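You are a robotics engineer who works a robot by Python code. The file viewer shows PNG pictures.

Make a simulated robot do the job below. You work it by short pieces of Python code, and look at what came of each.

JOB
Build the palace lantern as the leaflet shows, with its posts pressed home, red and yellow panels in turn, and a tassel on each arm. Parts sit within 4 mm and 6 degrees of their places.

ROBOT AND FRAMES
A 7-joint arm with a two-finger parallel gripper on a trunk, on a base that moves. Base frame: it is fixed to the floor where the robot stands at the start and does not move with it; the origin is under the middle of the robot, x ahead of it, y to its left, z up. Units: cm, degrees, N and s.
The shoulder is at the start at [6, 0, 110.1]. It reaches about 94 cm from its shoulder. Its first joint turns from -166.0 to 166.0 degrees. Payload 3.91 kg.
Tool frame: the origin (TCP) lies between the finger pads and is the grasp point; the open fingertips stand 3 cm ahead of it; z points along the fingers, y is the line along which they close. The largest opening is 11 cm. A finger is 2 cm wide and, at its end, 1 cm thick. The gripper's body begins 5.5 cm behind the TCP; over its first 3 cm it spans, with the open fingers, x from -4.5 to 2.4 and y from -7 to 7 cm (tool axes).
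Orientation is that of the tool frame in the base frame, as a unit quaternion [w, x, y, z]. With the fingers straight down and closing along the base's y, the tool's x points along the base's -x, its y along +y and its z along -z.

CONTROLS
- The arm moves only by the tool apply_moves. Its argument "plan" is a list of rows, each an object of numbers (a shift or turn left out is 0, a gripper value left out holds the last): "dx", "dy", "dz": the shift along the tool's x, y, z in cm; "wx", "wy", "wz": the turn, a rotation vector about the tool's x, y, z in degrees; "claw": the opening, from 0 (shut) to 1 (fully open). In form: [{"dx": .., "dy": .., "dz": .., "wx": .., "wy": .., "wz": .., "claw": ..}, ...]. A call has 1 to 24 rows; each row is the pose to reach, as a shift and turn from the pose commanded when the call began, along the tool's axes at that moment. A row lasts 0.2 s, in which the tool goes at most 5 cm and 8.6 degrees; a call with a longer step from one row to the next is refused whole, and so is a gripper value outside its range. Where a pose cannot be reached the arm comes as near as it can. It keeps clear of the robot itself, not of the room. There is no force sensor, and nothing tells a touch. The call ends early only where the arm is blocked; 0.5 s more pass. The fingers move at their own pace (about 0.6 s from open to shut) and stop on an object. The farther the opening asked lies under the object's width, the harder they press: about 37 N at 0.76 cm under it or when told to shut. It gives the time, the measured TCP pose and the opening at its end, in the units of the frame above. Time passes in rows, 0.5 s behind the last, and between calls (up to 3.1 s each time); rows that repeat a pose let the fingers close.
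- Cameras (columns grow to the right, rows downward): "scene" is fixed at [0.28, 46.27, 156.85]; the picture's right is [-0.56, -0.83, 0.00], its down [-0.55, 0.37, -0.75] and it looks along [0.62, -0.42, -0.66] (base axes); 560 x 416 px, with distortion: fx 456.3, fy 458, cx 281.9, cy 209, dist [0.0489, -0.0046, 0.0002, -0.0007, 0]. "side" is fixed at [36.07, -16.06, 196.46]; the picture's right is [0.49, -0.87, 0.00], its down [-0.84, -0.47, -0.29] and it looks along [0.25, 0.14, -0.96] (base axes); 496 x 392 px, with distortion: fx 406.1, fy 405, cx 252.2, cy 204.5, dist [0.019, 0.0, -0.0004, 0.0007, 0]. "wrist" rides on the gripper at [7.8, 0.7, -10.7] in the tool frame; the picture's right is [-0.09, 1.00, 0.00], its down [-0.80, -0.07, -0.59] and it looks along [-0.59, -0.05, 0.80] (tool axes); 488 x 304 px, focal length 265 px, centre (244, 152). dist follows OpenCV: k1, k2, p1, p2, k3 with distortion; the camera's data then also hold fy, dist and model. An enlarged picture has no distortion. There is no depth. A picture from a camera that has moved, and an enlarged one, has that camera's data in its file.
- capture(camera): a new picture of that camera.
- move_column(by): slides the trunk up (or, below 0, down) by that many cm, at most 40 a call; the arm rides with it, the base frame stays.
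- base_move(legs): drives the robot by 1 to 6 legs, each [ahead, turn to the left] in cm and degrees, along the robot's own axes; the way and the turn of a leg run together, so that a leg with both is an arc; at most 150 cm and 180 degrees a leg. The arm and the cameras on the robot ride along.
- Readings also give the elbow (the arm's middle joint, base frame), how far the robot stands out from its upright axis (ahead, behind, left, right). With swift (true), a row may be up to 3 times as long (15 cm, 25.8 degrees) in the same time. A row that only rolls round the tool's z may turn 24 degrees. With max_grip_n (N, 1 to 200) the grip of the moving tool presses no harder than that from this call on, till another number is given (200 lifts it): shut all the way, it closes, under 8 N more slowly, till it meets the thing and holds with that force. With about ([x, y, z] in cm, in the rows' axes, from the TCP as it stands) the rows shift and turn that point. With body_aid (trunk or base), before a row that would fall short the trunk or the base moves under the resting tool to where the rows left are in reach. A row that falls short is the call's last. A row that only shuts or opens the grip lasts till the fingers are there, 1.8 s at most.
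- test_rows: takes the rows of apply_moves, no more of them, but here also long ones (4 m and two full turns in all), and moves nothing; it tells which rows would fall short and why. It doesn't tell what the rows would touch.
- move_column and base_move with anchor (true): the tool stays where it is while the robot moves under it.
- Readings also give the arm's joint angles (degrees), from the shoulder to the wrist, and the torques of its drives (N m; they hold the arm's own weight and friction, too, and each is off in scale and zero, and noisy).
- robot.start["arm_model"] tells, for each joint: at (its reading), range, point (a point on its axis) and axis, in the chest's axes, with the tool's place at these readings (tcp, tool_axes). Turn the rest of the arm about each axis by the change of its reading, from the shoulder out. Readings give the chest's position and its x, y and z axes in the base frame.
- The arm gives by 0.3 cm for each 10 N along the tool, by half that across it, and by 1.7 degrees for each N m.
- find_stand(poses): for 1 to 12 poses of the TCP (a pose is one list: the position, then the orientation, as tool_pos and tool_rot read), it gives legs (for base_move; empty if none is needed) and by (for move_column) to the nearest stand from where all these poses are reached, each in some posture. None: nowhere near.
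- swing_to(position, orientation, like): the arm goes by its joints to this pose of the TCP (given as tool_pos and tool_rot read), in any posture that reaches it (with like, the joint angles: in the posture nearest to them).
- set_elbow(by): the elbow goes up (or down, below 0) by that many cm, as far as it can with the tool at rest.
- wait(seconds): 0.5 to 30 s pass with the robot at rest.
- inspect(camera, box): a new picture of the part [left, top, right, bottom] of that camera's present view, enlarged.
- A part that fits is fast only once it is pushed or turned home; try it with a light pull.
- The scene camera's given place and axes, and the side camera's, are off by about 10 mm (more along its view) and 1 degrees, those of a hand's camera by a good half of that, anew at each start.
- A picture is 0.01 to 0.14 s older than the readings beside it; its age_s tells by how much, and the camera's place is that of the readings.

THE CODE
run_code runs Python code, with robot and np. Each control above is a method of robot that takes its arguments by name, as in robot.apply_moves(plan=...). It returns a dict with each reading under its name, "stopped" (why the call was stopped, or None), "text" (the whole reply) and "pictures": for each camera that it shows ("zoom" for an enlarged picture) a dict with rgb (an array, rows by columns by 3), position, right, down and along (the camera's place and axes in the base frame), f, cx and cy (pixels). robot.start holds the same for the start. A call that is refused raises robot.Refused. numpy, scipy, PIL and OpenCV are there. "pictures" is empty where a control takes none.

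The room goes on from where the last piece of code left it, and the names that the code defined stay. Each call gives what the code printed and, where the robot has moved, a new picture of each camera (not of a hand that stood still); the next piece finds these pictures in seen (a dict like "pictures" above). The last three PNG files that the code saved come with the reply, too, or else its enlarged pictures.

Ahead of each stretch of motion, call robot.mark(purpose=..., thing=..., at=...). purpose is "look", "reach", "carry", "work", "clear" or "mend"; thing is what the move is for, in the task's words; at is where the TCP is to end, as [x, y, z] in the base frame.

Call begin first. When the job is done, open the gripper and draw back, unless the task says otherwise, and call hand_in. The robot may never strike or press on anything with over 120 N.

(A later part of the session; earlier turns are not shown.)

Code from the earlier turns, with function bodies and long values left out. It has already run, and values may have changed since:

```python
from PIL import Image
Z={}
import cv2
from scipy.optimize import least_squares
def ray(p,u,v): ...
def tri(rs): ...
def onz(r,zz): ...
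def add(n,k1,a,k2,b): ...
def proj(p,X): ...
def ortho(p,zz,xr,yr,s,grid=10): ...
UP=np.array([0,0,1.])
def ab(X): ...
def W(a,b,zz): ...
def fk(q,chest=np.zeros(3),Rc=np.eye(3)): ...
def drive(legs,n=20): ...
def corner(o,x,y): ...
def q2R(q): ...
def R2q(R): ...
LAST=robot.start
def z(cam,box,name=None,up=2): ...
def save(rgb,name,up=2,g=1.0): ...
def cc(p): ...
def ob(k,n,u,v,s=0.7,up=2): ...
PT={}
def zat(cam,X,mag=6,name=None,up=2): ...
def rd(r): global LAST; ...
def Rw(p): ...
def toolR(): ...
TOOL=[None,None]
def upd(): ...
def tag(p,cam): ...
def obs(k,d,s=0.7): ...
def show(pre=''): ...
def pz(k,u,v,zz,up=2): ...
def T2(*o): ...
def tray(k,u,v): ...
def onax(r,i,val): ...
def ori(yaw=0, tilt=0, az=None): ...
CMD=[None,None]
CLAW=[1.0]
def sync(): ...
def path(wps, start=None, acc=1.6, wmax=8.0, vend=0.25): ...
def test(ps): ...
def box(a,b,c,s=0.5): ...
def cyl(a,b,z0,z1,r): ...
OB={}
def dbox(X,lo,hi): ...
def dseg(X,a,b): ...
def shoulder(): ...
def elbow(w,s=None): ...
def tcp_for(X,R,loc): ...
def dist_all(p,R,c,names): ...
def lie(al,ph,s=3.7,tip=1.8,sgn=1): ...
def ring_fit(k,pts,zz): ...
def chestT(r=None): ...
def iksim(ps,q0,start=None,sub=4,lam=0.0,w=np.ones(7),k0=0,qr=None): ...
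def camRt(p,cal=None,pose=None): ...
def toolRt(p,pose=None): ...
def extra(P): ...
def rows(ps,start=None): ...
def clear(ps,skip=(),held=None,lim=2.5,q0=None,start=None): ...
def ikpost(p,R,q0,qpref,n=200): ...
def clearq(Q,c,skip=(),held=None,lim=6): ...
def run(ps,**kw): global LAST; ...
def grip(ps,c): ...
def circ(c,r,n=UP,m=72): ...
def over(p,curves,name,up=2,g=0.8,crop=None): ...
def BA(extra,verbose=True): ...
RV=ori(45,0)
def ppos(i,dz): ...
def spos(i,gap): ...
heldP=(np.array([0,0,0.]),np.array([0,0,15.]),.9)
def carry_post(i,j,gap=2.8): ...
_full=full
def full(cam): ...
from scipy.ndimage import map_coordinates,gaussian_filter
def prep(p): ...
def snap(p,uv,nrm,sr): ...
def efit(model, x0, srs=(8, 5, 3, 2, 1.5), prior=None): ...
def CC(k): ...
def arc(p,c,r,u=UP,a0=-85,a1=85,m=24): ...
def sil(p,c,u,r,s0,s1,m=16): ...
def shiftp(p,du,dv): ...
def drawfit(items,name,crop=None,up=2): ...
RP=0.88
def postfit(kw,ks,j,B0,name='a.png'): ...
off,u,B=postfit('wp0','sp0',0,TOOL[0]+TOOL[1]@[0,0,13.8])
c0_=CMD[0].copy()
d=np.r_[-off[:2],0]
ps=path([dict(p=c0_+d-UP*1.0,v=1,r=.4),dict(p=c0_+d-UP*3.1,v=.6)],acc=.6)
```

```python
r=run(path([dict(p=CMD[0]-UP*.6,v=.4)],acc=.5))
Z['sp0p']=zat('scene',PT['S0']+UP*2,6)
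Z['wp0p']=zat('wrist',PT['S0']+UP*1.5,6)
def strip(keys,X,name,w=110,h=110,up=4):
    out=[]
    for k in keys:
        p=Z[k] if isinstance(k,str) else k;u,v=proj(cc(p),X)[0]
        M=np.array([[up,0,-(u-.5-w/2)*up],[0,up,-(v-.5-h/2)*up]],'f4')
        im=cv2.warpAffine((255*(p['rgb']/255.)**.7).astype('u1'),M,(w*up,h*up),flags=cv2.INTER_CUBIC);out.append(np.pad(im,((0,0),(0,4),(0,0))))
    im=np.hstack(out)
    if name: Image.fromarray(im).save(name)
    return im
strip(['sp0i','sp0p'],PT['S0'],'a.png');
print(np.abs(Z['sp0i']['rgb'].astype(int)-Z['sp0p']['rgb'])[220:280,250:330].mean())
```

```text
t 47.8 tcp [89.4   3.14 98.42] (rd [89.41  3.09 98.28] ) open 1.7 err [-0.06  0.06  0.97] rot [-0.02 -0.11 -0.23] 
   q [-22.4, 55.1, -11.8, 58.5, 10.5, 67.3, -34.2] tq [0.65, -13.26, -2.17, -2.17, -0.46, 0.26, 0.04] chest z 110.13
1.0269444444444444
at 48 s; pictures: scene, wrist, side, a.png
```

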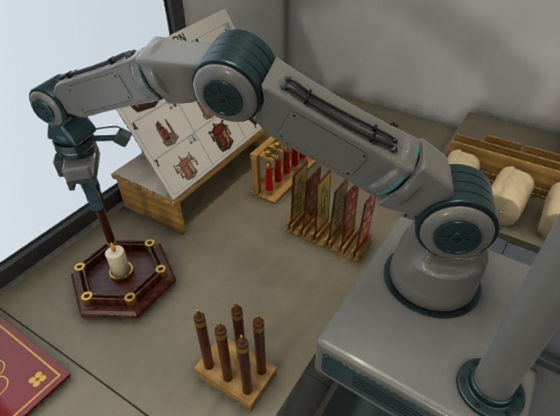

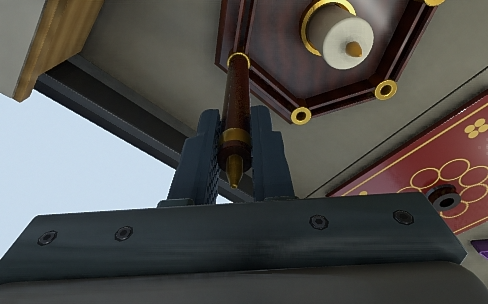

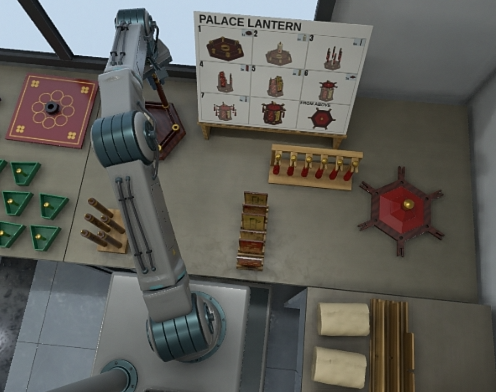

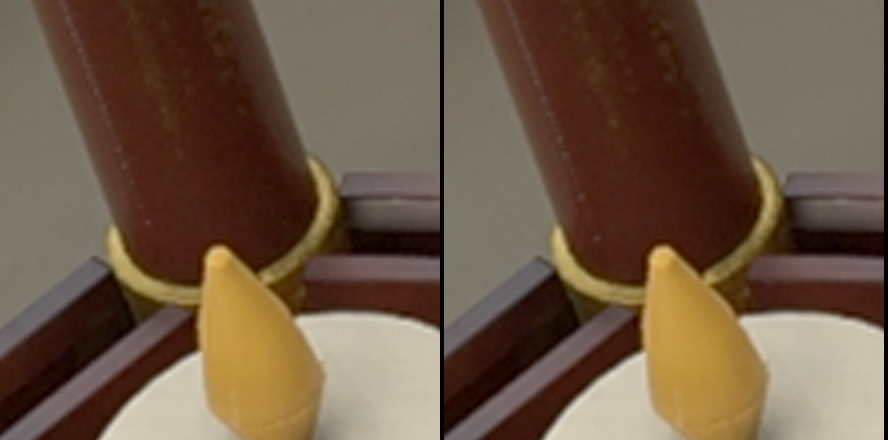

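```python
r=run(path([dict(p=CMD[0]+UP*1.45,v=.6)],acc=.6))
Z['sp0q']=zat('scene',PT['S0']+UP*2,6)
strip(['sp0p','sp0q'],PT['S0'],'a.png');
```

```text
t 48.8 tcp [89.5   2.88 98.9 ] (rd [89.47  2.91 98.95] ) open 1.7 err [ 0.03 -0.2   0.  ] rot [ 0.14 -0.01 -0.24] 
   q [-22.3, 54.5, -11.7, 58.8, 10.5, 67.6, -34.3] tq [0.18, -25.6, -2.42, -7.93, -0.21, 0.22, 0.06] chest z 110.13
at 49 s; pictures: scene, wrist, side, a.png
```

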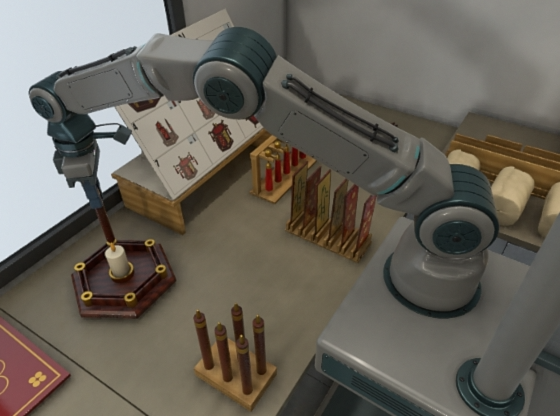

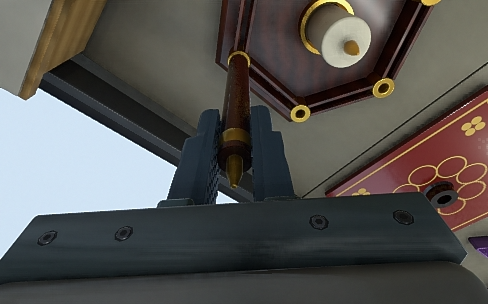

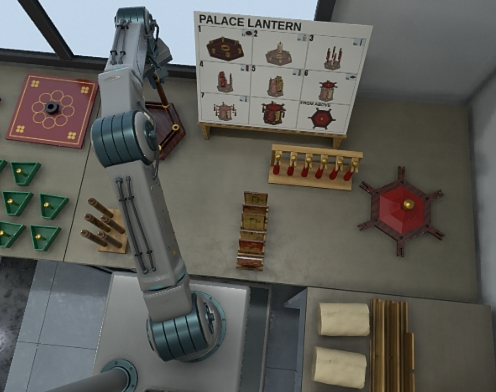

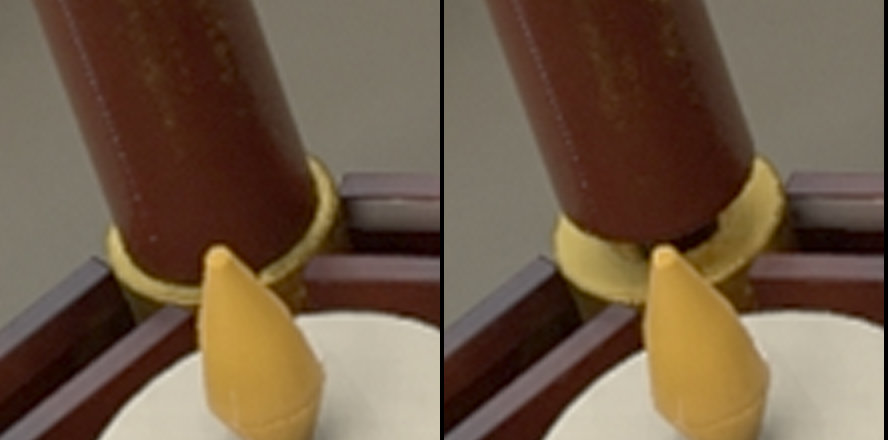

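```python
def gapfit(ks,j,g0,name=None,sh=None):
    p=CC(ks);S=PT['S%d'%j]
    if sh is None: sh=SH[j]
    p=shiftp(p,*sh);e=p['position']-S;e[2]=0;e/=np.linalg.norm(e);f=np.cross(UP,e)
    def m(x):
        B=S+f*x[1]+UP*x[0];u=UP+f*x[2]
        return [(p,arc(p,B,.888,u,-70,70))]+[(p,c) for c in sil(p,B,u,.888,.4,6)]
    x,er=efit(m,[g0,0,0],srs=(3,2,1.5,1.2))
    if name: drawfit(m(x),name,(400,400),3)
    return 'gap %.3f lat %.3f tilt %.2f res %.2f'%(x[0],x[1],np.degrees(x[2]),er)
SH={0:(-.1,.67)}
for k,g in(('sp0',2.67),('sp0i',.05),('sp0p',.05),('sp0q',.6)): print(k,gapfit(k,0,g))
```

```text
sp0 gap 2.728 lat -0.109 tilt -0.30 res 0.26
sp0i gap 0.061 lat 0.022 tilt 0.11 res 0.17
sp0p gap 0.061 lat 0.020 tilt 0.30 res 0.18
sp0q gap 0.600 lat 0.088 tilt 0.20 res 0.28
at 49 s; pictures: none, as the robot has not moved
```

```python
r=run(path([dict(p=CMD[0]-UP*.55,v=.3)],acc=.5))
Z['q']=zat('scene',PT['S0']+UP*2,6);print(gapfit('q',0,.15,'a.png'))
```

```text
t 49.7 tcp [89.55  3.06 98.48] (rd [89.48  3.09 98.44] ) open 1.7 err [ 0.08 -0.03  0.13] rot [ 0.06 -0.07 -0.22] 
   q [-22.4, 54.8, -11.7, 58.9, 10.4, 67.2, -34.1] tq [-0.15, -26.66, -2.69, -8.0, -0.18, 0.39, 0.08] chest z 110.12
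gap 0.078 lat 0.055 tilt 0.14 res 0.17
at 50 s; pictures: scene, wrist, side, a.png
```

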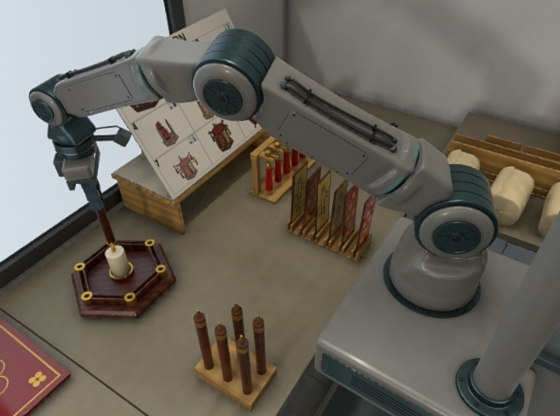

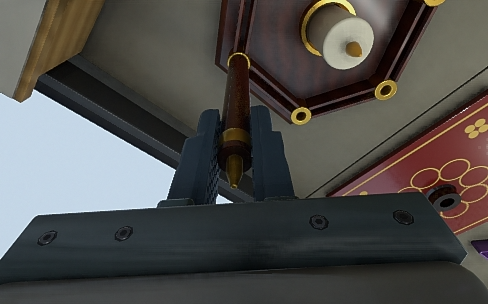

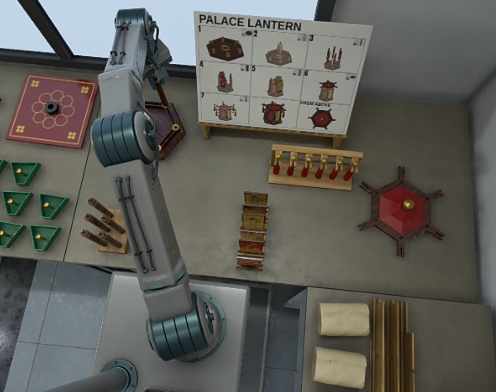

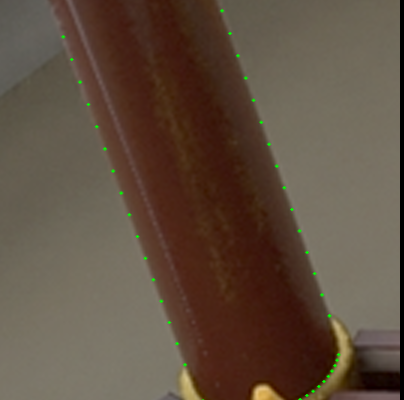

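```python
zn=98.34;base_=CMD[0].copy()
def atz(zz): return np.r_[base_[:2],zz]
ps=path([dict(p=atz(zn-1.0),v=.5)],acc=.6);ps+=ps[-1:]
r=run(ps)
Z['q1']=zat('scene',PT['S0']+UP*2,6);print(gapfit('q1',0,.05))
r=run(path([dict(p=atz(zn+.16),v=.5)],acc=.5,vend=.15))
Z['q2']=zat('scene',PT['S0']+UP*2,6);print(gapfit('q2',0,.12))
strip(['q','q1','q2'],PT['S0'],'a.png',80,80,4);
```

```text
t 50.5 tcp [89.52  3.05 98.48] (rd [89.46  3.09 98.44] ) open 1.7 err [ 0.06 -0.03  1.14] rot [ 0.06 -0.18 -0.2 ] 
   q [-22.4, 55.1, -11.6, 58.6, 10.3, 67.2, -34.1] tq [-0.01, -13.37, -1.55, -1.72, -0.23, 0.32, 0.07] chest z 110.26
gap 0.067 lat 0.050 tilt 0.21 res 0.17
t 51.3 tcp [89.56  3.07 98.48] (rd [89.5   3.1  98.44] ) open 1.7 err [ 0.1  -0.01 -0.02] rot [ 0.   -0.03 -0.22] 
   q [-22.4, 54.9, -11.6, 58.8, 10.2, 67.3, -34.0] tq [-0.62, -28.66, -2.35, -8.61, -0.1, 0.25, 0.04] chest z 110.19
gap 0.067 lat 0.051 tilt 0.05 res 0.16
at 51 s; pictures: scene, wrist, side, a.png
```

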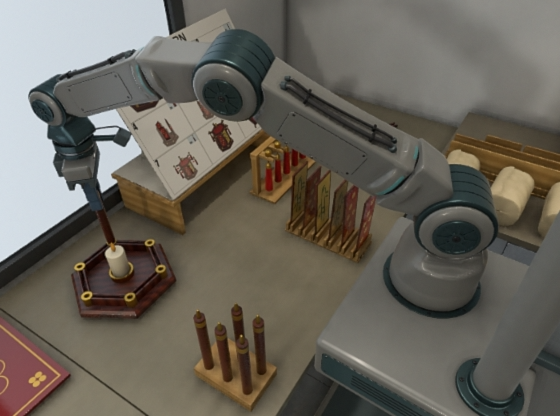

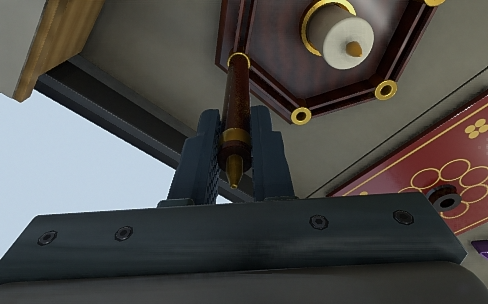

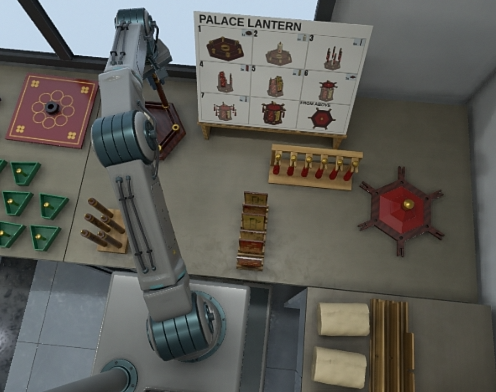

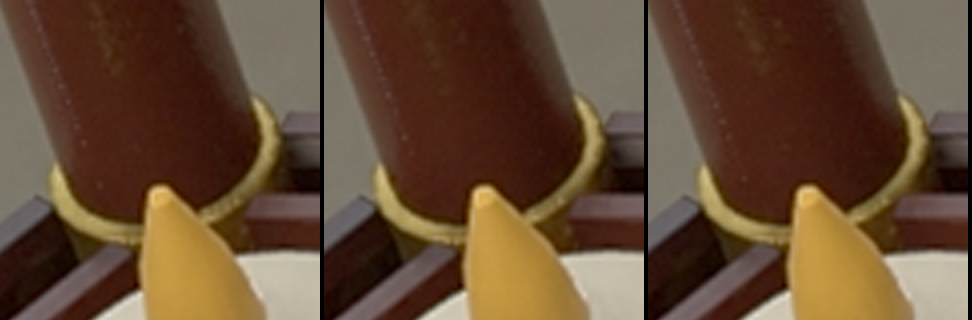

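```python
p=Z['wp0'];print('shoulder in tool',p['tR'].T@(B-p['tp']))
def setpost(j): OB['L%d'%j]=np.r_[cyl(*ab(PT['S%d'%j])[:2],84.6,99.05,.9),cyl(*ab(PT['S%d'%j])[:2],99,100.95,.35)]
setpost(0)
def opened(c,fn):
    CL=CLAW[0];CLAW[0]=c;ps=[(CMD[0].copy(),CMD[1].copy(),c)]+fn();CLAW[0]=CL;return ps
BIAS=W(0,.04,.02)
def fetch_post(i):
    t=ppos(i,0)+BIAS;p=ab(CMD[0]);ta=ab(t)
    f=lambda:path([dict(p=CMD[0]+UP*7.2+W(-.5,-.5,0),r=2.5,v=3.5),dict(p=W(ta[0]+7,ta[1]+(p[1]-ta[1])*.15,106),r=5,v=4.9),dict(p=t+UP*6,R=RV,r=2.5),dict(p=t,v=2.2)],acc=1.4)
    return grip(opened(.28,f),0.0)
ps=fetch_post(3);Q=clear(ps,lim=1.5)
```

```text
shoulder in tool [ 0.046  0.003 13.658]
17 rows, reach 40.9..67.7 {('L0', 'fing'): (0.62, 2), ('P3', 'fing'): (0.0, 16), ('P4', 'fing'): (0.92, 14)}
  q end [-54.  23.  -8. 124.   5.  33.  -4.] min [-55.  16. -13.  57.   4.  33. -34.] max [-22.  55.  -8. 124.  10.  73.  -3.] maxstep [ 4.  6.  1. 11.  1.  5.  5.] elbow [ 37.  -1. 144.]
at 51 s; pictures: none, as the robot has not moved
```

```python
robot.mark(purpose='reach',thing='post 2',at=ppos(3,0).tolist())
r=run(ps)
top=PT['S0']+UP*16.3
Z['t0s']=zat('scene',top,6);Z['t0d']=zat('side',top,6)
cv=[np.array([top]),circ(PT['S0']+UP*14.45,.88)]
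def crop_over(k,cv,X,w=300,h=300,up=3):
    im=over(k,cv,None,up);u,v=proj(cc(Z[k]),X)[0]*up;im=np.pad(im,((h,h),(w,w),(0,0)))
    return im[int(v+h/2):int(v+h*1.5),int(u+w/2):int(u+w*1.5)]
save(np.hstack([crop_over(k,cv,top-UP) for k in('t0s','t0d')]),'a.png',2)
Z['q3']=zat('scene',PT['S0']+UP*2,6);print(gapfit('q3',0,.06))
```

```text
t 55.6 tcp [53.25 13.89 96.22] (rd [53.19 14.03 96.18] ) open 1.7 err [ 0.   -0.11  0.1 ] rot [-0.06 -0.   -0.34] 
   q [-54.4, 22.5, -8.3, 124.1, 5.8, 33.8, -3.9] tq [-0.8, -14.58, -1.64, -5.94, -0.02, 0.08, 0.04] chest z 110.14
gap 0.067 lat 0.050 tilt 0.11 res 0.18
at 56 s; pictures: scene, wrist, side, a.png
```

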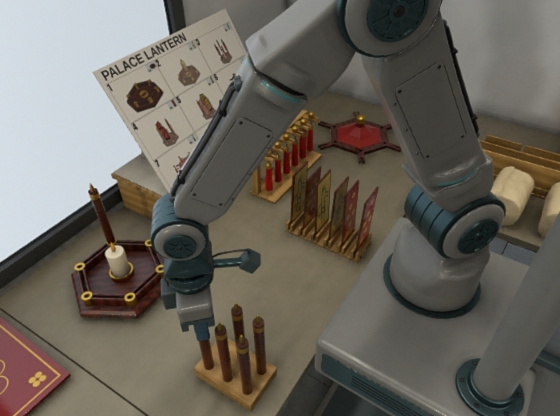

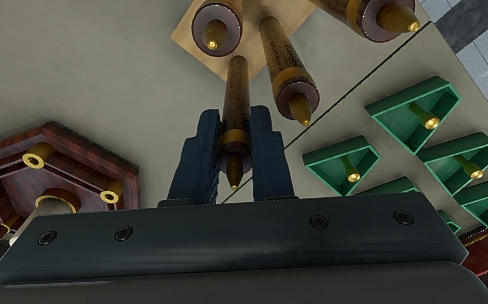

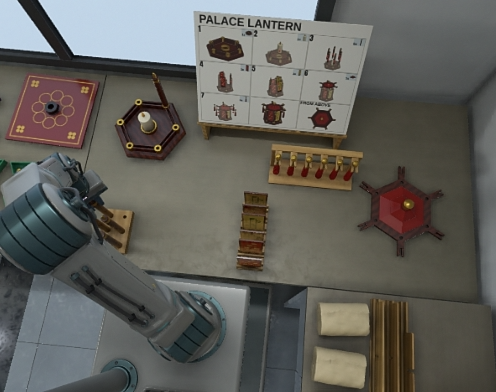

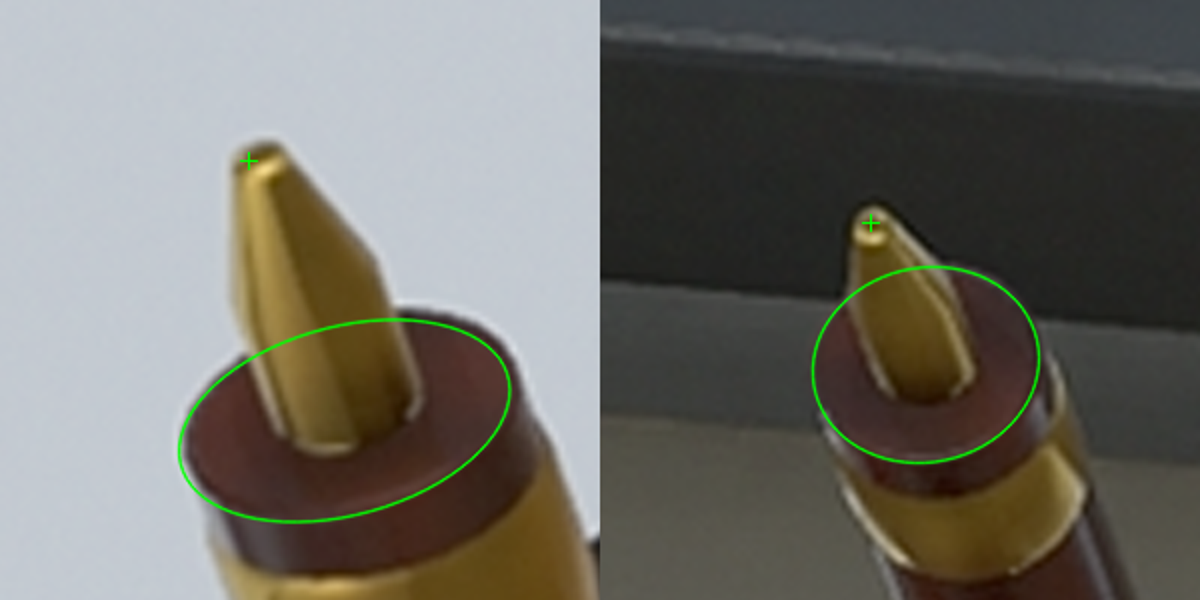

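```python
def hover_post(i,j,n):
    del OB['P%d'%i]
    ps=carry_post(i,j,2.3);Q=clear(ps,held=heldP,lim=1.2)
    robot.mark(purpose='carry',thing='post %d'%n,at=spos(j,0).tolist())
    r=run(ps)
    S=PT['S%d'%j]
    Z['wp%d'%j]=zat('wrist',S+UP*1.5,6);Z['sp%d'%j]=zat('scene',S+UP*2,6)
    return postfit('wp%d'%j,'sp%d'%j,j,CMD[0]+CMD[1]@[0,0,13.75])
off,u,B=hover_post(3,5,2)
```

```text
14 rows, reach 41.1..70.6 {('base', 'held'): (0.99, 13)}
  q end [-27.  60. -10.  44.   9.  76. -26.] min [-55.  18. -11.  43.   4.  35. -26.] max [-27.  60.  -8. 124.   9.  78.  -3.] maxstep [ 3.  7.  1. 12.  1.  5.  4.] elbow [ 57.  -0. 126.]
t 58.9 tcp [ 89.49  11.63 100.63] (rd [ 89.65  11.59 100.6 ] ) open 1.7 err [-0.03  0.05 -0.01] rot [-0.12  0.03 -0.24] 
   q [-27.0, 60.1, -9.2, 44.0, 8.1, 76.5, -25.2] tq [-0.95, -27.98, -2.01, -8.46, -0.01, 0.13, 0.15] chest z 110.12
  socket shift [1.86 3.32 1.04] 0.49
  socket shift [ 0.9  -0.19  1.03] 0.25
  shoulder [0.009 0.051 2.281] tip [-0.011  0.033  0.781] tilt deg [0.78 0.7 ] r 0.888 res 0.36
at 59 s; pictures: scene, wrist, side, a.png
```

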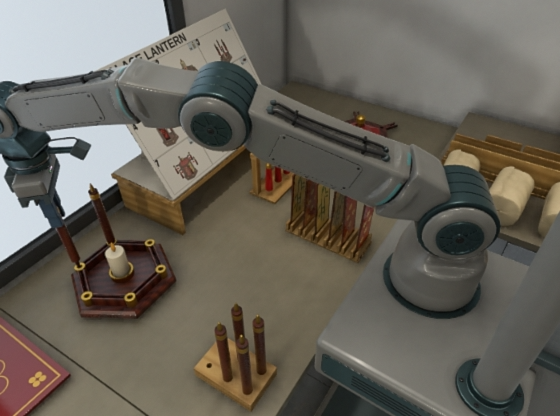

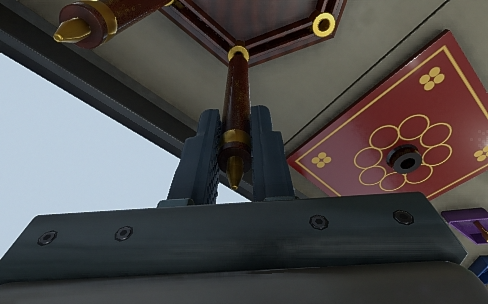

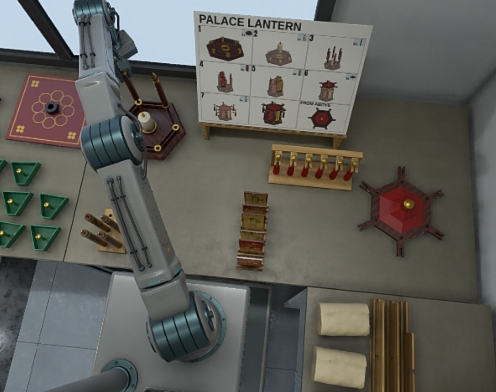

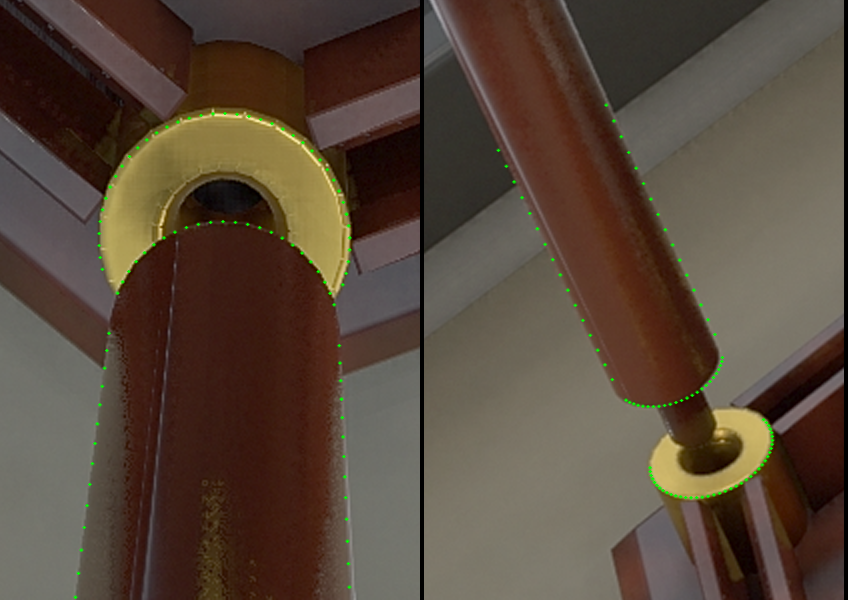

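```python
def press_post(j,n,B,pull=.08):
    S=PT['S%d'%j];d=S-B;d[2]=0;g=B[2]-S[2];b=CMD[0]+d;tq0=LAST['joint torques']
    robot.mark(purpose='work',thing='post %d'%n,at=(b-UP*g).tolist())
    ps=path([dict(p=b-UP*.7,v=1,r=.3),dict(p=b-UP*(g+1.1),v=.7)],acc=.6);ps+=ps[-1:]
    ps+=path([dict(p=b-UP*(g-pull),v=.6)],start=ps[-1][:2],acc=.5,vend=.15)
    r=run(ps);print('  free tq',tq0)
    p=CC('sp%d'%j);x,e=efit(lambda x:[(shiftp(p,*x[:2]),arc(p,S,1.03,UP,-105,105,40))],[0,0],srs=(3,2,1.5));SH[j]=x
    Z['q%d'%j]=zat('scene',S+UP*2,6);print(gapfit('q%d'%j,j,.08))
    strip(['sp%d'%j,'q%d'%j],S,'a.png',90,90,4)
press_post(5,2,B)
```

```text
t 61.1 tcp [89.54 11.51 98.4 ] (rd [89.48 11.36 98.46] ) open 1.7 err [ 0.03 -0.03 -0.03] rot [-0.06  0.04 -0.22] 
   q [-26.8, 60.8, -8.8, 46.1, 8.1, 73.5, -25.5] tq [0.72, -28.21, -3.14, -9.2, -0.46, -0.28, 0.06] chest z 110.1
  free tq [-0.95, -27.98, -2.01, -8.46, -0.01, 0.13, 0.15]
gap 0.058 lat -0.005 tilt 0.06 res 0.24
at 61 s; pictures: scene, wrist, side, a.png
```

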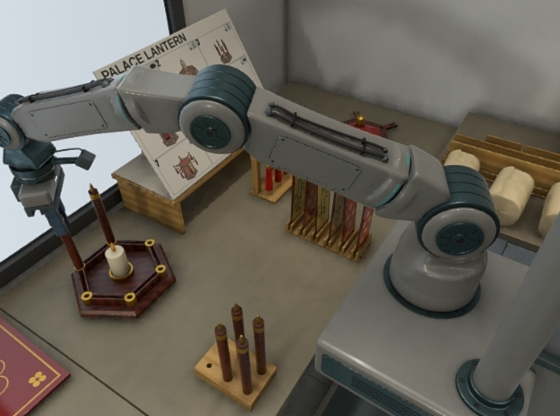

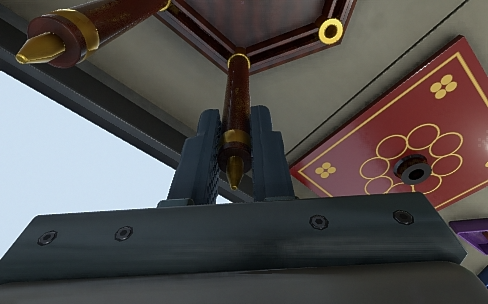

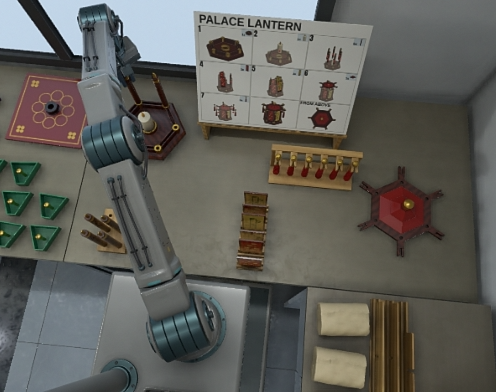

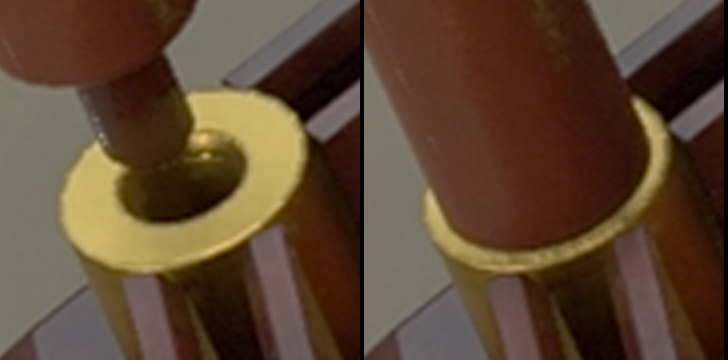

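```python
r=run([(CMD[0]+UP*.14,CMD[1].copy(),0.0)])
Z['q5b']=zat('scene',PT['S5']+UP*2,6);print(gapfit('q5b',5,.12))
```

```text
t 61.6 tcp [89.54 11.53 98.39] (rd [89.48 11.37 98.46] ) open 1.7 err [ 0.03 -0.   -0.18] rot [-0.13  0.06 -0.22] 
   q [-26.9, 61.0, -8.8, 45.9, 8.0, 73.7, -25.4] tq [-0.04, -30.21, -2.04, -10.01, 0.05, -0.94, 0.04] chest z 110.11
gap 0.058 lat -0.005 tilt -0.05 res 0.29
at 62 s; pictures: scene, wrist, side, 178_zoom.png
```

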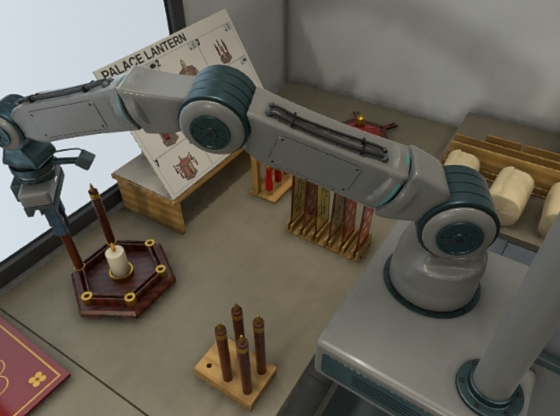

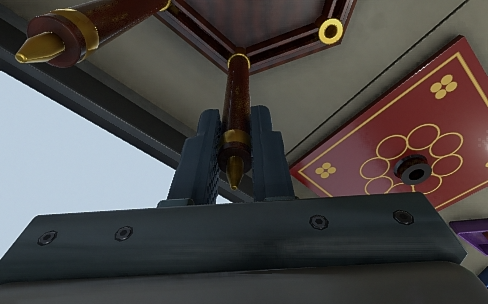

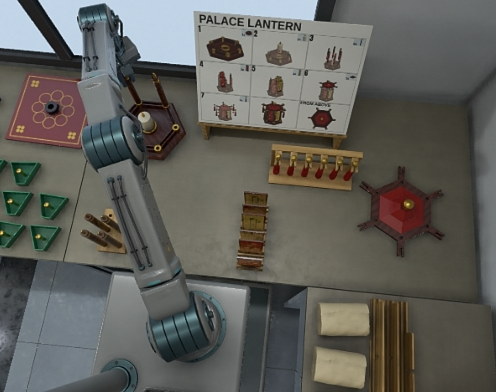

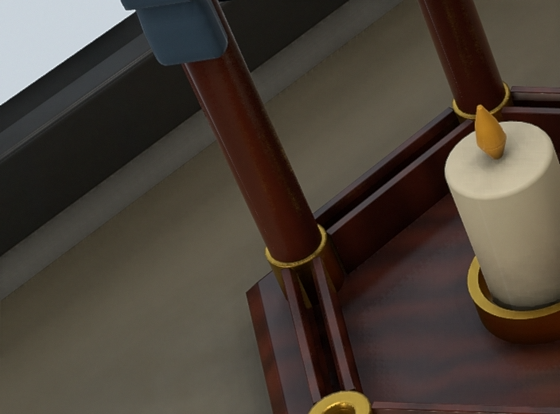

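```python
def do_fetch(i,n):
    ps=fetch_post(i);Q=clear(ps,lim=1.2)
    robot.mark(purpose='reach',thing='post %d'%n,at=ppos(i,0).tolist())
    r=run(ps);assert 1.6<r['opening']<1.8
setpost(5)
clear(fetch_post(1),lim=2.5)
do_fetch(1,3)
off,u,B=hover_post(1,1,3)
```

```text
18 rows, reach 35.2..70.5 {('L5', 'fing'): (0.64, 0), ('P1', 'fing'): (0.0, 17), ('P4', 'fing'): (0.79, 15), ('P2', 'fing'): (0.94, 16), ('P5', 'fing'): (1.91, 15)}
  q end [-52.  17.  -5. 135.   3.  29.  -1.] min [-53.   9. -10.  44.   2.  29. -26.] max [-27.  61.  -5. 135.   8.  79.  -0.] maxstep [ 3.  8.  1. 15.  1.  7.  4.] elbow [ 35.  -4. 145.]
18 rows, reach 35.2..70.5 {('L5', 'fing'): (0.64, 0), ('P1', 'fing'): (0.0, 17), ('P4', 'fing'): (0.79, 15), ('P2', 'fing'): (0.94, 16)}
  q end [-52.  17.  -5. 135.   3.  29.  -1.] min [-53.   9. -10.  44.   2.  29. -26.] max [-27.  61.  -5. 135.   8.  79.  -0.] maxstep [ 3.  8.  1. 15.  1.  7.  4.] elbow [ 35.  -4. 145.]
t 66.0 tcp [49.11  9.9  96.29] (rd [49.15  9.86 96.19] ) open 1.7 err [0.07 0.06 0.17] rot [-0.12  0.2  -0.29] 
   q [-53.9, 16.5, -7.2, 134.5, 4.3, 29.5, -2.4] tq [-0.89, -11.87, -1.44, -5.64, -0.06, 0.08, 0.1] chest z 110.1
13 rows, reach 35.4..59.8 {('base', 'held'): (0.64, 12)}
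  q end [-23.  40. -13.  83.  10.  58. -38.] min [-55.  11. -14.  83.   3.  30. -38.] max [-23.  40.  -7. 134.  10.  60.  -1.] maxstep [5. 6. 1. 9. 1. 4. 6.] elbow [ 51.  -6. 137.]
t 69.0 tcp [ 82.28  -1.14 100.62] (rd [ 82.13  -1.27 100.76] ) open 1.7 err [ 0.19 -0.03 -0.01] rot [-0.18  0.13 -0.24] 
   q [-22.9, 40.2, -12.5, 83.0, 9.4, 58.0, -37.4] tq [-0.5, -22.3, -2.0, -7.79, 0.09, 0.03, 0.04] chest z 110.11
  socket shift [-0.86  2.73  1.04] 0.14
  socket shift [0.53 1.02 1.02] 0.19
  shoulder [ 0.084 -0.1    2.349] tip [ 0.09  -0.096  0.849] tilt deg [-0.23 -0.17] r 0.882 res 0.23
at 69 s; pictures: scene, wrist, side, a.png
```

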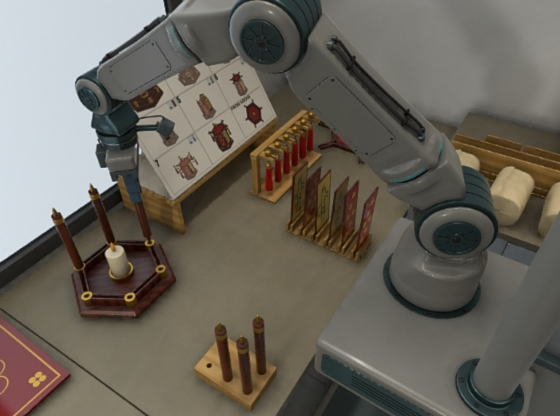

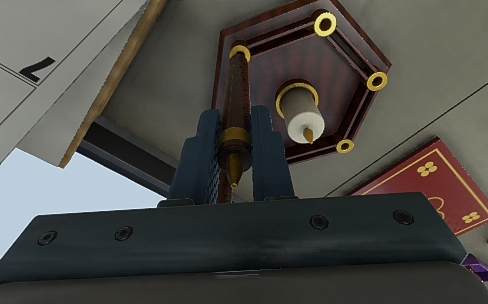

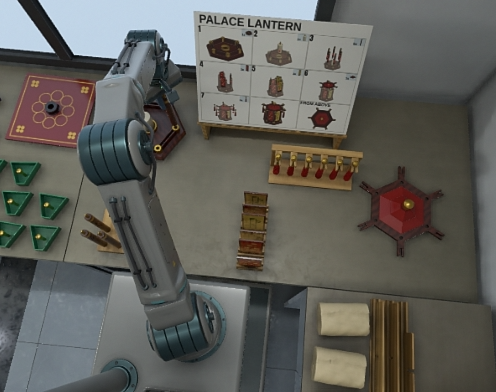

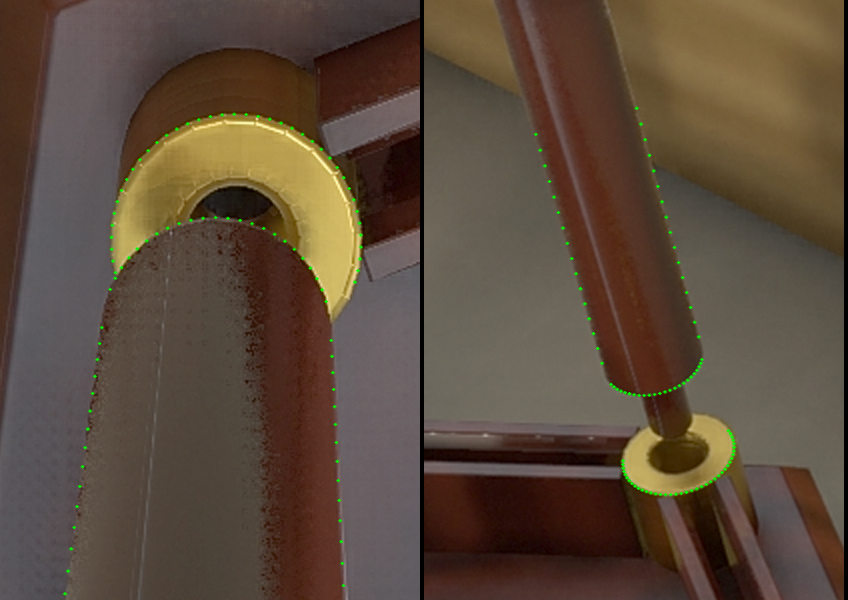

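```python
press_post(1,3,B,.19)
```

```text
t 71.2 tcp [82.11 -1.   98.39] (rd [82.09 -1.19 98.45] ) open 1.7 err [ 0.1   0.01 -0.08] rot [-0.18  0.04 -0.34] 
   q [-22.8, 41.7, -11.9, 84.3, 9.4, 55.1, -37.3] tq [-1.82, -23.49, -1.35, -8.06, 0.34, 0.36, 0.08] chest z 110.07
  free tq [-0.5, -22.3, -2.0, -7.79, 0.09, 0.03, 0.04]
gap 0.040 lat 0.033 tilt 0.06 res 0.21
at 71 s; pictures: scene, wrist, side, a.png
```

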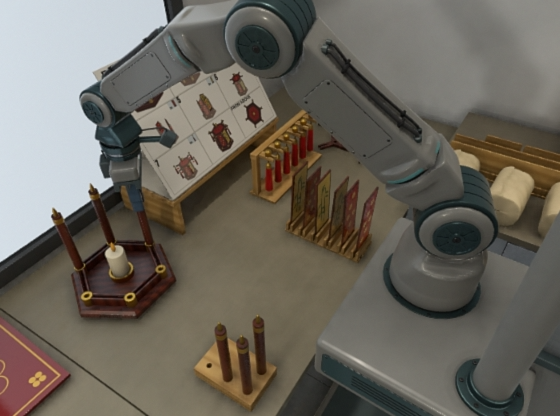

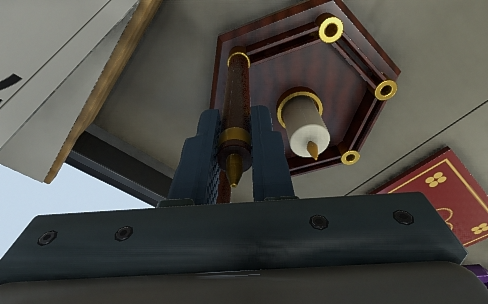

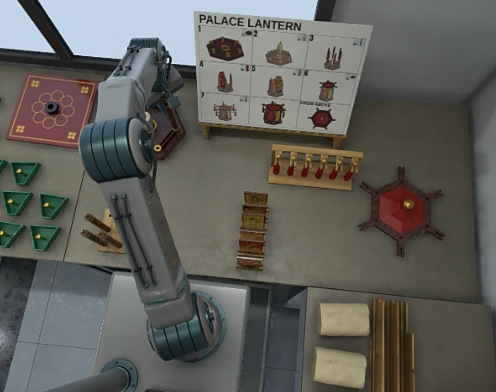

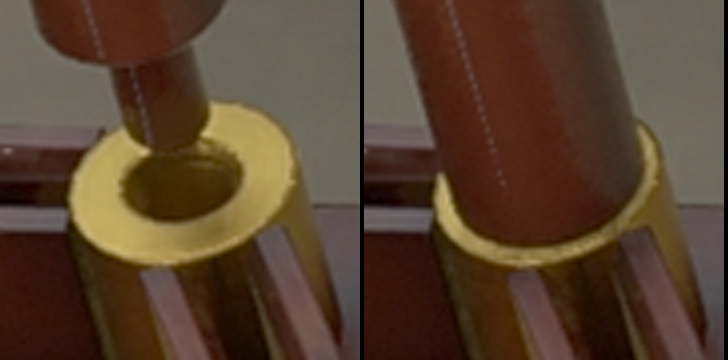

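```python
setpost(1)
do_fetch(4,4)
off,u,B=hover_post(4,4,4)
```

```text
17 rows, reach 38.3..59.8 {('L1', 'fing'): (0.49, 2), ('P4', 'fing'): (0.0, 16), ('P5', 'fing'): (0.92, 15)}
  q end [-56.  20.  -5. 129.   3.  31.   3.] min [-57.  12. -13.  83.   2.  31. -38.] max [-23.  42.  -5. 129.   9.  61.   4.] maxstep [5. 5. 2. 8. 1. 4. 6.] elbow [ 35.  -2. 145.]
t 75.6 tcp [48.94 14.1  95.98] (rd [48.98 14.02 96.04] ) open 1.7 err [-0.13  0.09 -0.14] rot [-0.24  0.14 -0.16] 
   q [-56.9, 19.8, -5.6, 129.1, 3.4, 31.5, 3.0] tq [-0.64, -13.59, -1.1, -6.05, 0.04, 0.11, 0.1] chest z 110.08
13 rows, reach 38.5..66.0 {('base', 'held'): (0.59, 12)}
  q end [-34.  50.  -8.  64.   7.  66. -20.] min [-57.  15.  -9.  64.   3.  33. -20.] max [-34.  50.  -6. 129.   7.  69.   3.] maxstep [ 3.  6.  1. 10.  1.  4.  4.] elbow [ 52.   1. 132.]
t 78.7 tcp [ 82.38  15.68 100.63] (rd [ 82.33  15.71 100.64] ) open 1.7 err [ 0.2  -0.19 -0.01] rot [-0.08 -0.14 -0.31] 
   q [-33.5, 49.6, -7.6, 64.7, 6.3, 66.0, -19.7] tq [-0.82, -25.1, -1.87, -8.44, 0.05, 0.06, 0.12] chest z 110.11
  socket shift [-7.28  8.2   1.04] 0.43
  socket shift [-0.42  0.35  1.03] 0.19
  shoulder [ 0.144 -0.074  2.513] tip [ 0.145 -0.072  1.013] tilt deg [-0.04 -0.08] r 0.896 res 0.22
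at 79 s; pictures: scene, wrist, side, a.png
```

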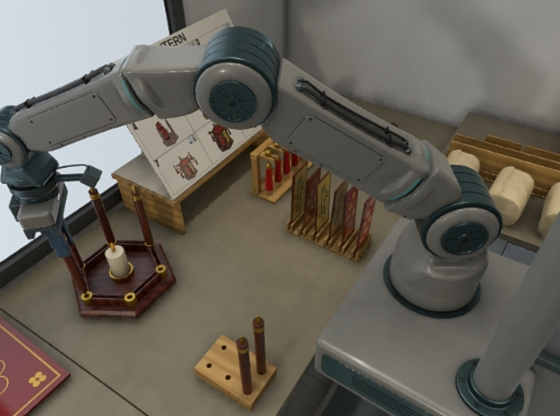

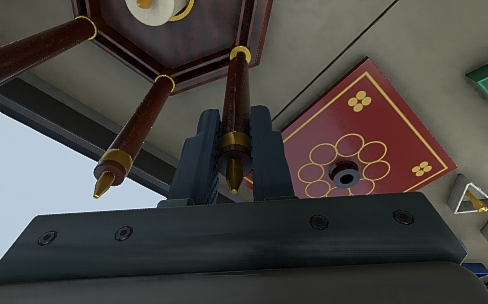

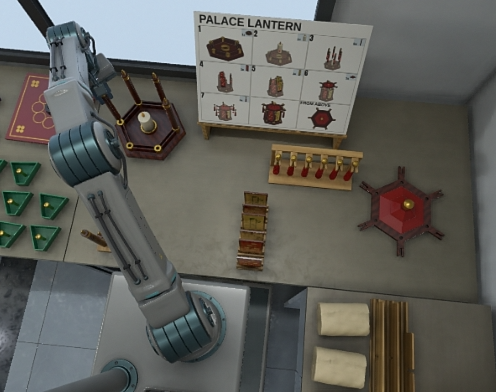

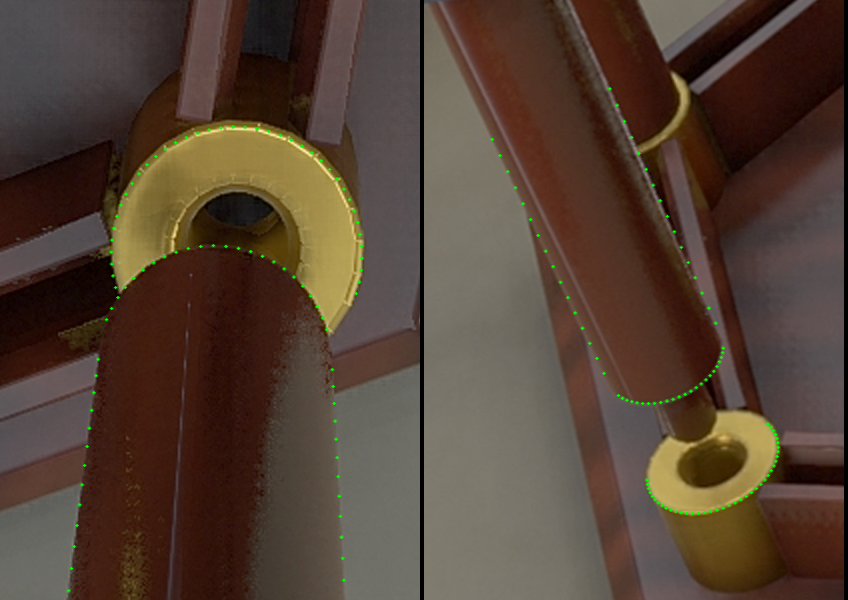

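```python
press_post(4,4,B,.2)
```

```text
t 80.8 tcp [82.07 15.82 98.05] (rd [82.05 15.86 98.16] ) open 1.7 err [ 0.03 -0.13 -0.27] rot [-0.15 -0.19 -0.32] 
   q [-33.6, 50.9, -7.3, 66.1, 6.1, 63.2, -19.4] tq [-2.56, -27.72, 0.25, -9.06, 0.77, 0.24, 0.01] chest z 110.12
  free tq [-0.82, -25.1, -1.87, -8.44, 0.05, 0.06, 0.12]
gap 0.047 lat 0.015 tilt -0.08 res 0.23
at 81 s; pictures: scene, wrist, side, a.png
```

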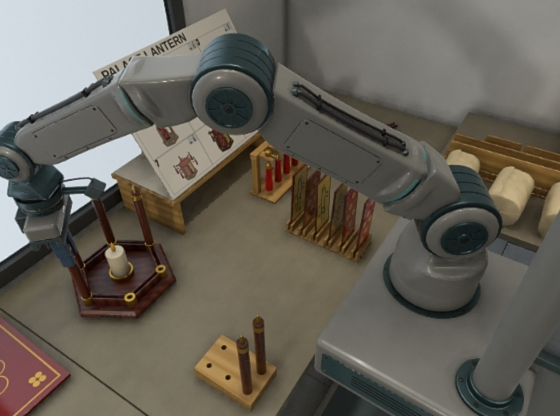

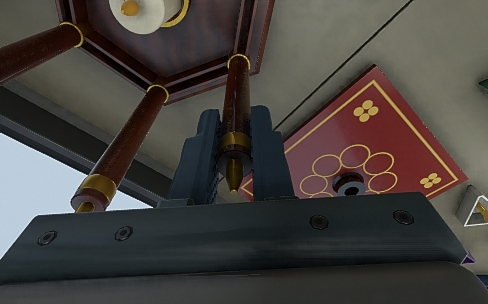

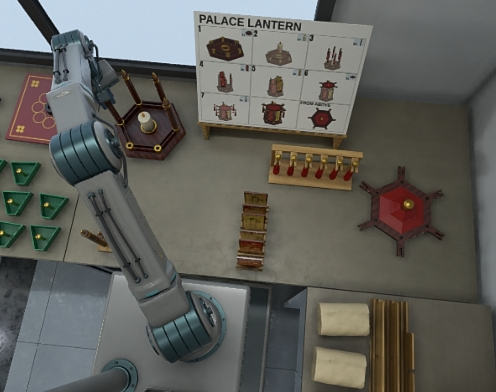

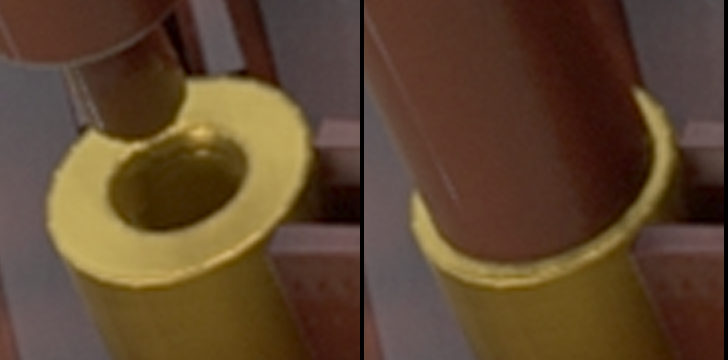

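```python
setpost(4)
do_fetch(2,5)
off,u,B=hover_post(2,2,5)
```

```text
17 rows, reach 32.5..65.6 {('L4', 'fing'): (0.46, 0), ('P2', 'fing'): (0.0, 16), ('P5', 'fing'): (0.82, 15)}
  q end [-55.  14.  -2. 140.   1.  27.   6.] min [-55.   5.  -8.  65.   0.  27. -20.] max [-34.  51.  -2. 140.   6.  69.   6.] maxstep [ 3.  7.  2. 12.  1.  5.  5.] elbow [ 33.  -5. 146.]
t 85.2 tcp [44.9   9.91 96.11] (rd [44.9   9.79 96.12] ) open 1.7 err [ 0.05  0.06 -0.01] rot [-0.11 -0.21 -0.25] 
   q [-56.4, 13.6, -3.4, 139.4, 1.3, 27.1, 6.2] tq [-0.83, -10.71, -0.92, -5.75, -0.02, 0.15, 0.08] chest z 110.15
12 rows, reach 32.7..54.1 {('base', 'held'): (0.99, 11)}
  q end [-29.  32. -11.  97.   7.  51. -30.] min [-56.   8. -11.  97.   1.  28. -30.] max [-29.  32.  -3. 139.   7.  54.   6.] maxstep [4. 5. 2. 7. 1. 4. 6.] elbow [ 46.  -5. 140.]
t 88.0 tcp [ 74.87   3.19 100.47] (rd [ 74.68   3.15 100.6 ] ) open 1.7 err [ 0.11  0.01 -0.17] rot [-0.21 -0.24 -0.3 ] 
   q [-29.4, 32.3, -10.8, 97.4, 7.2, 50.9, -30.0] tq [-0.43, -19.96, -1.94, -7.04, 0.09, -0.01, 0.08] chest z 110.03
  socket shift [-1.16  5.74  1.04] 0.14
  socket shift [0.11 1.33 1.02] 0.19
  shoulder [ 0.044 -0.047  2.277] tip [ 0.047 -0.05   0.777] tilt deg [-0.11  0.15] r 0.888 res 0.37
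at 88 s; pictures: scene, wrist, side, a.png
```

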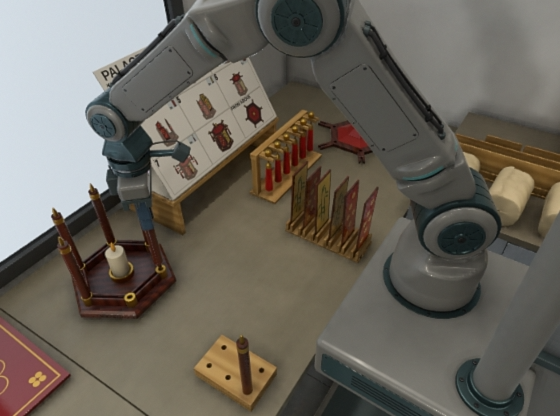

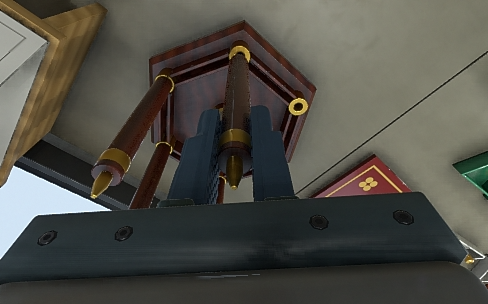

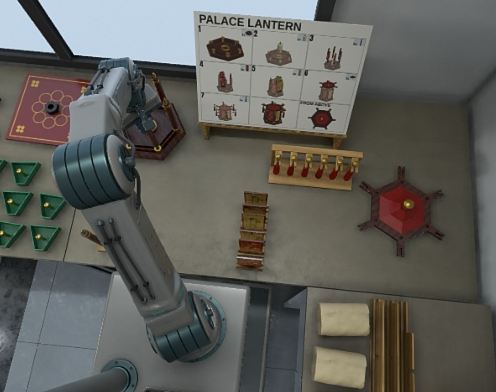

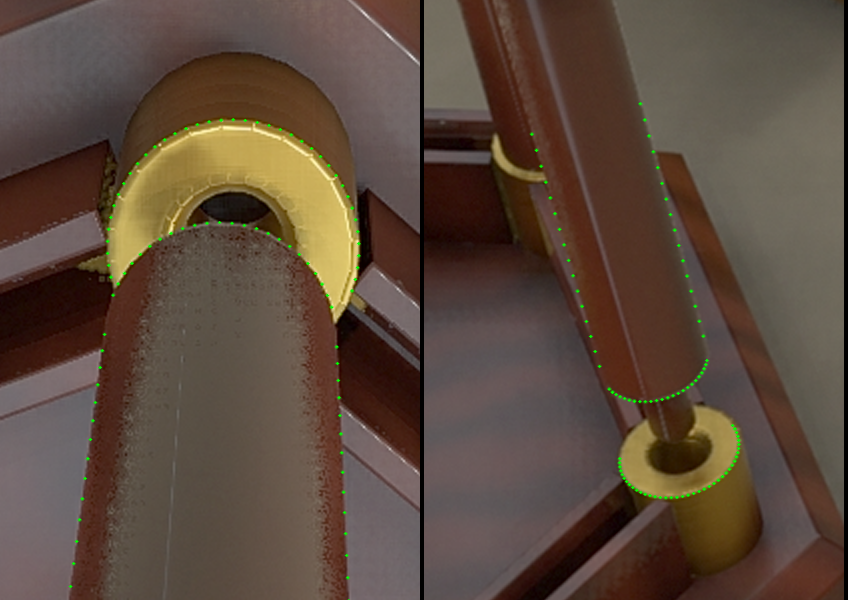

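```python
press_post(2,5,B,.19)
```

```text
t 90.2 tcp [74.77  3.19 98.41] (rd [74.73  3.15 98.33] ) open 1.7 err [ 0.06 -0.03 -0.14] rot [-0.01 -0.2  -0.3 ] 
   q [-28.9, 34.1, -10.1, 98.4, 7.5, 48.0, -30.2] tq [-0.75, -22.15, -2.24, -8.15, -0.11, 0.04, 0.09] chest z 109.98
  free tq [-0.43, -19.96, -1.94, -7.04, 0.09, -0.01, 0.08]
gap 0.054 lat 0.022 tilt -0.53 res 0.30
at 90 s; pictures: scene, wrist, side, a.png
```

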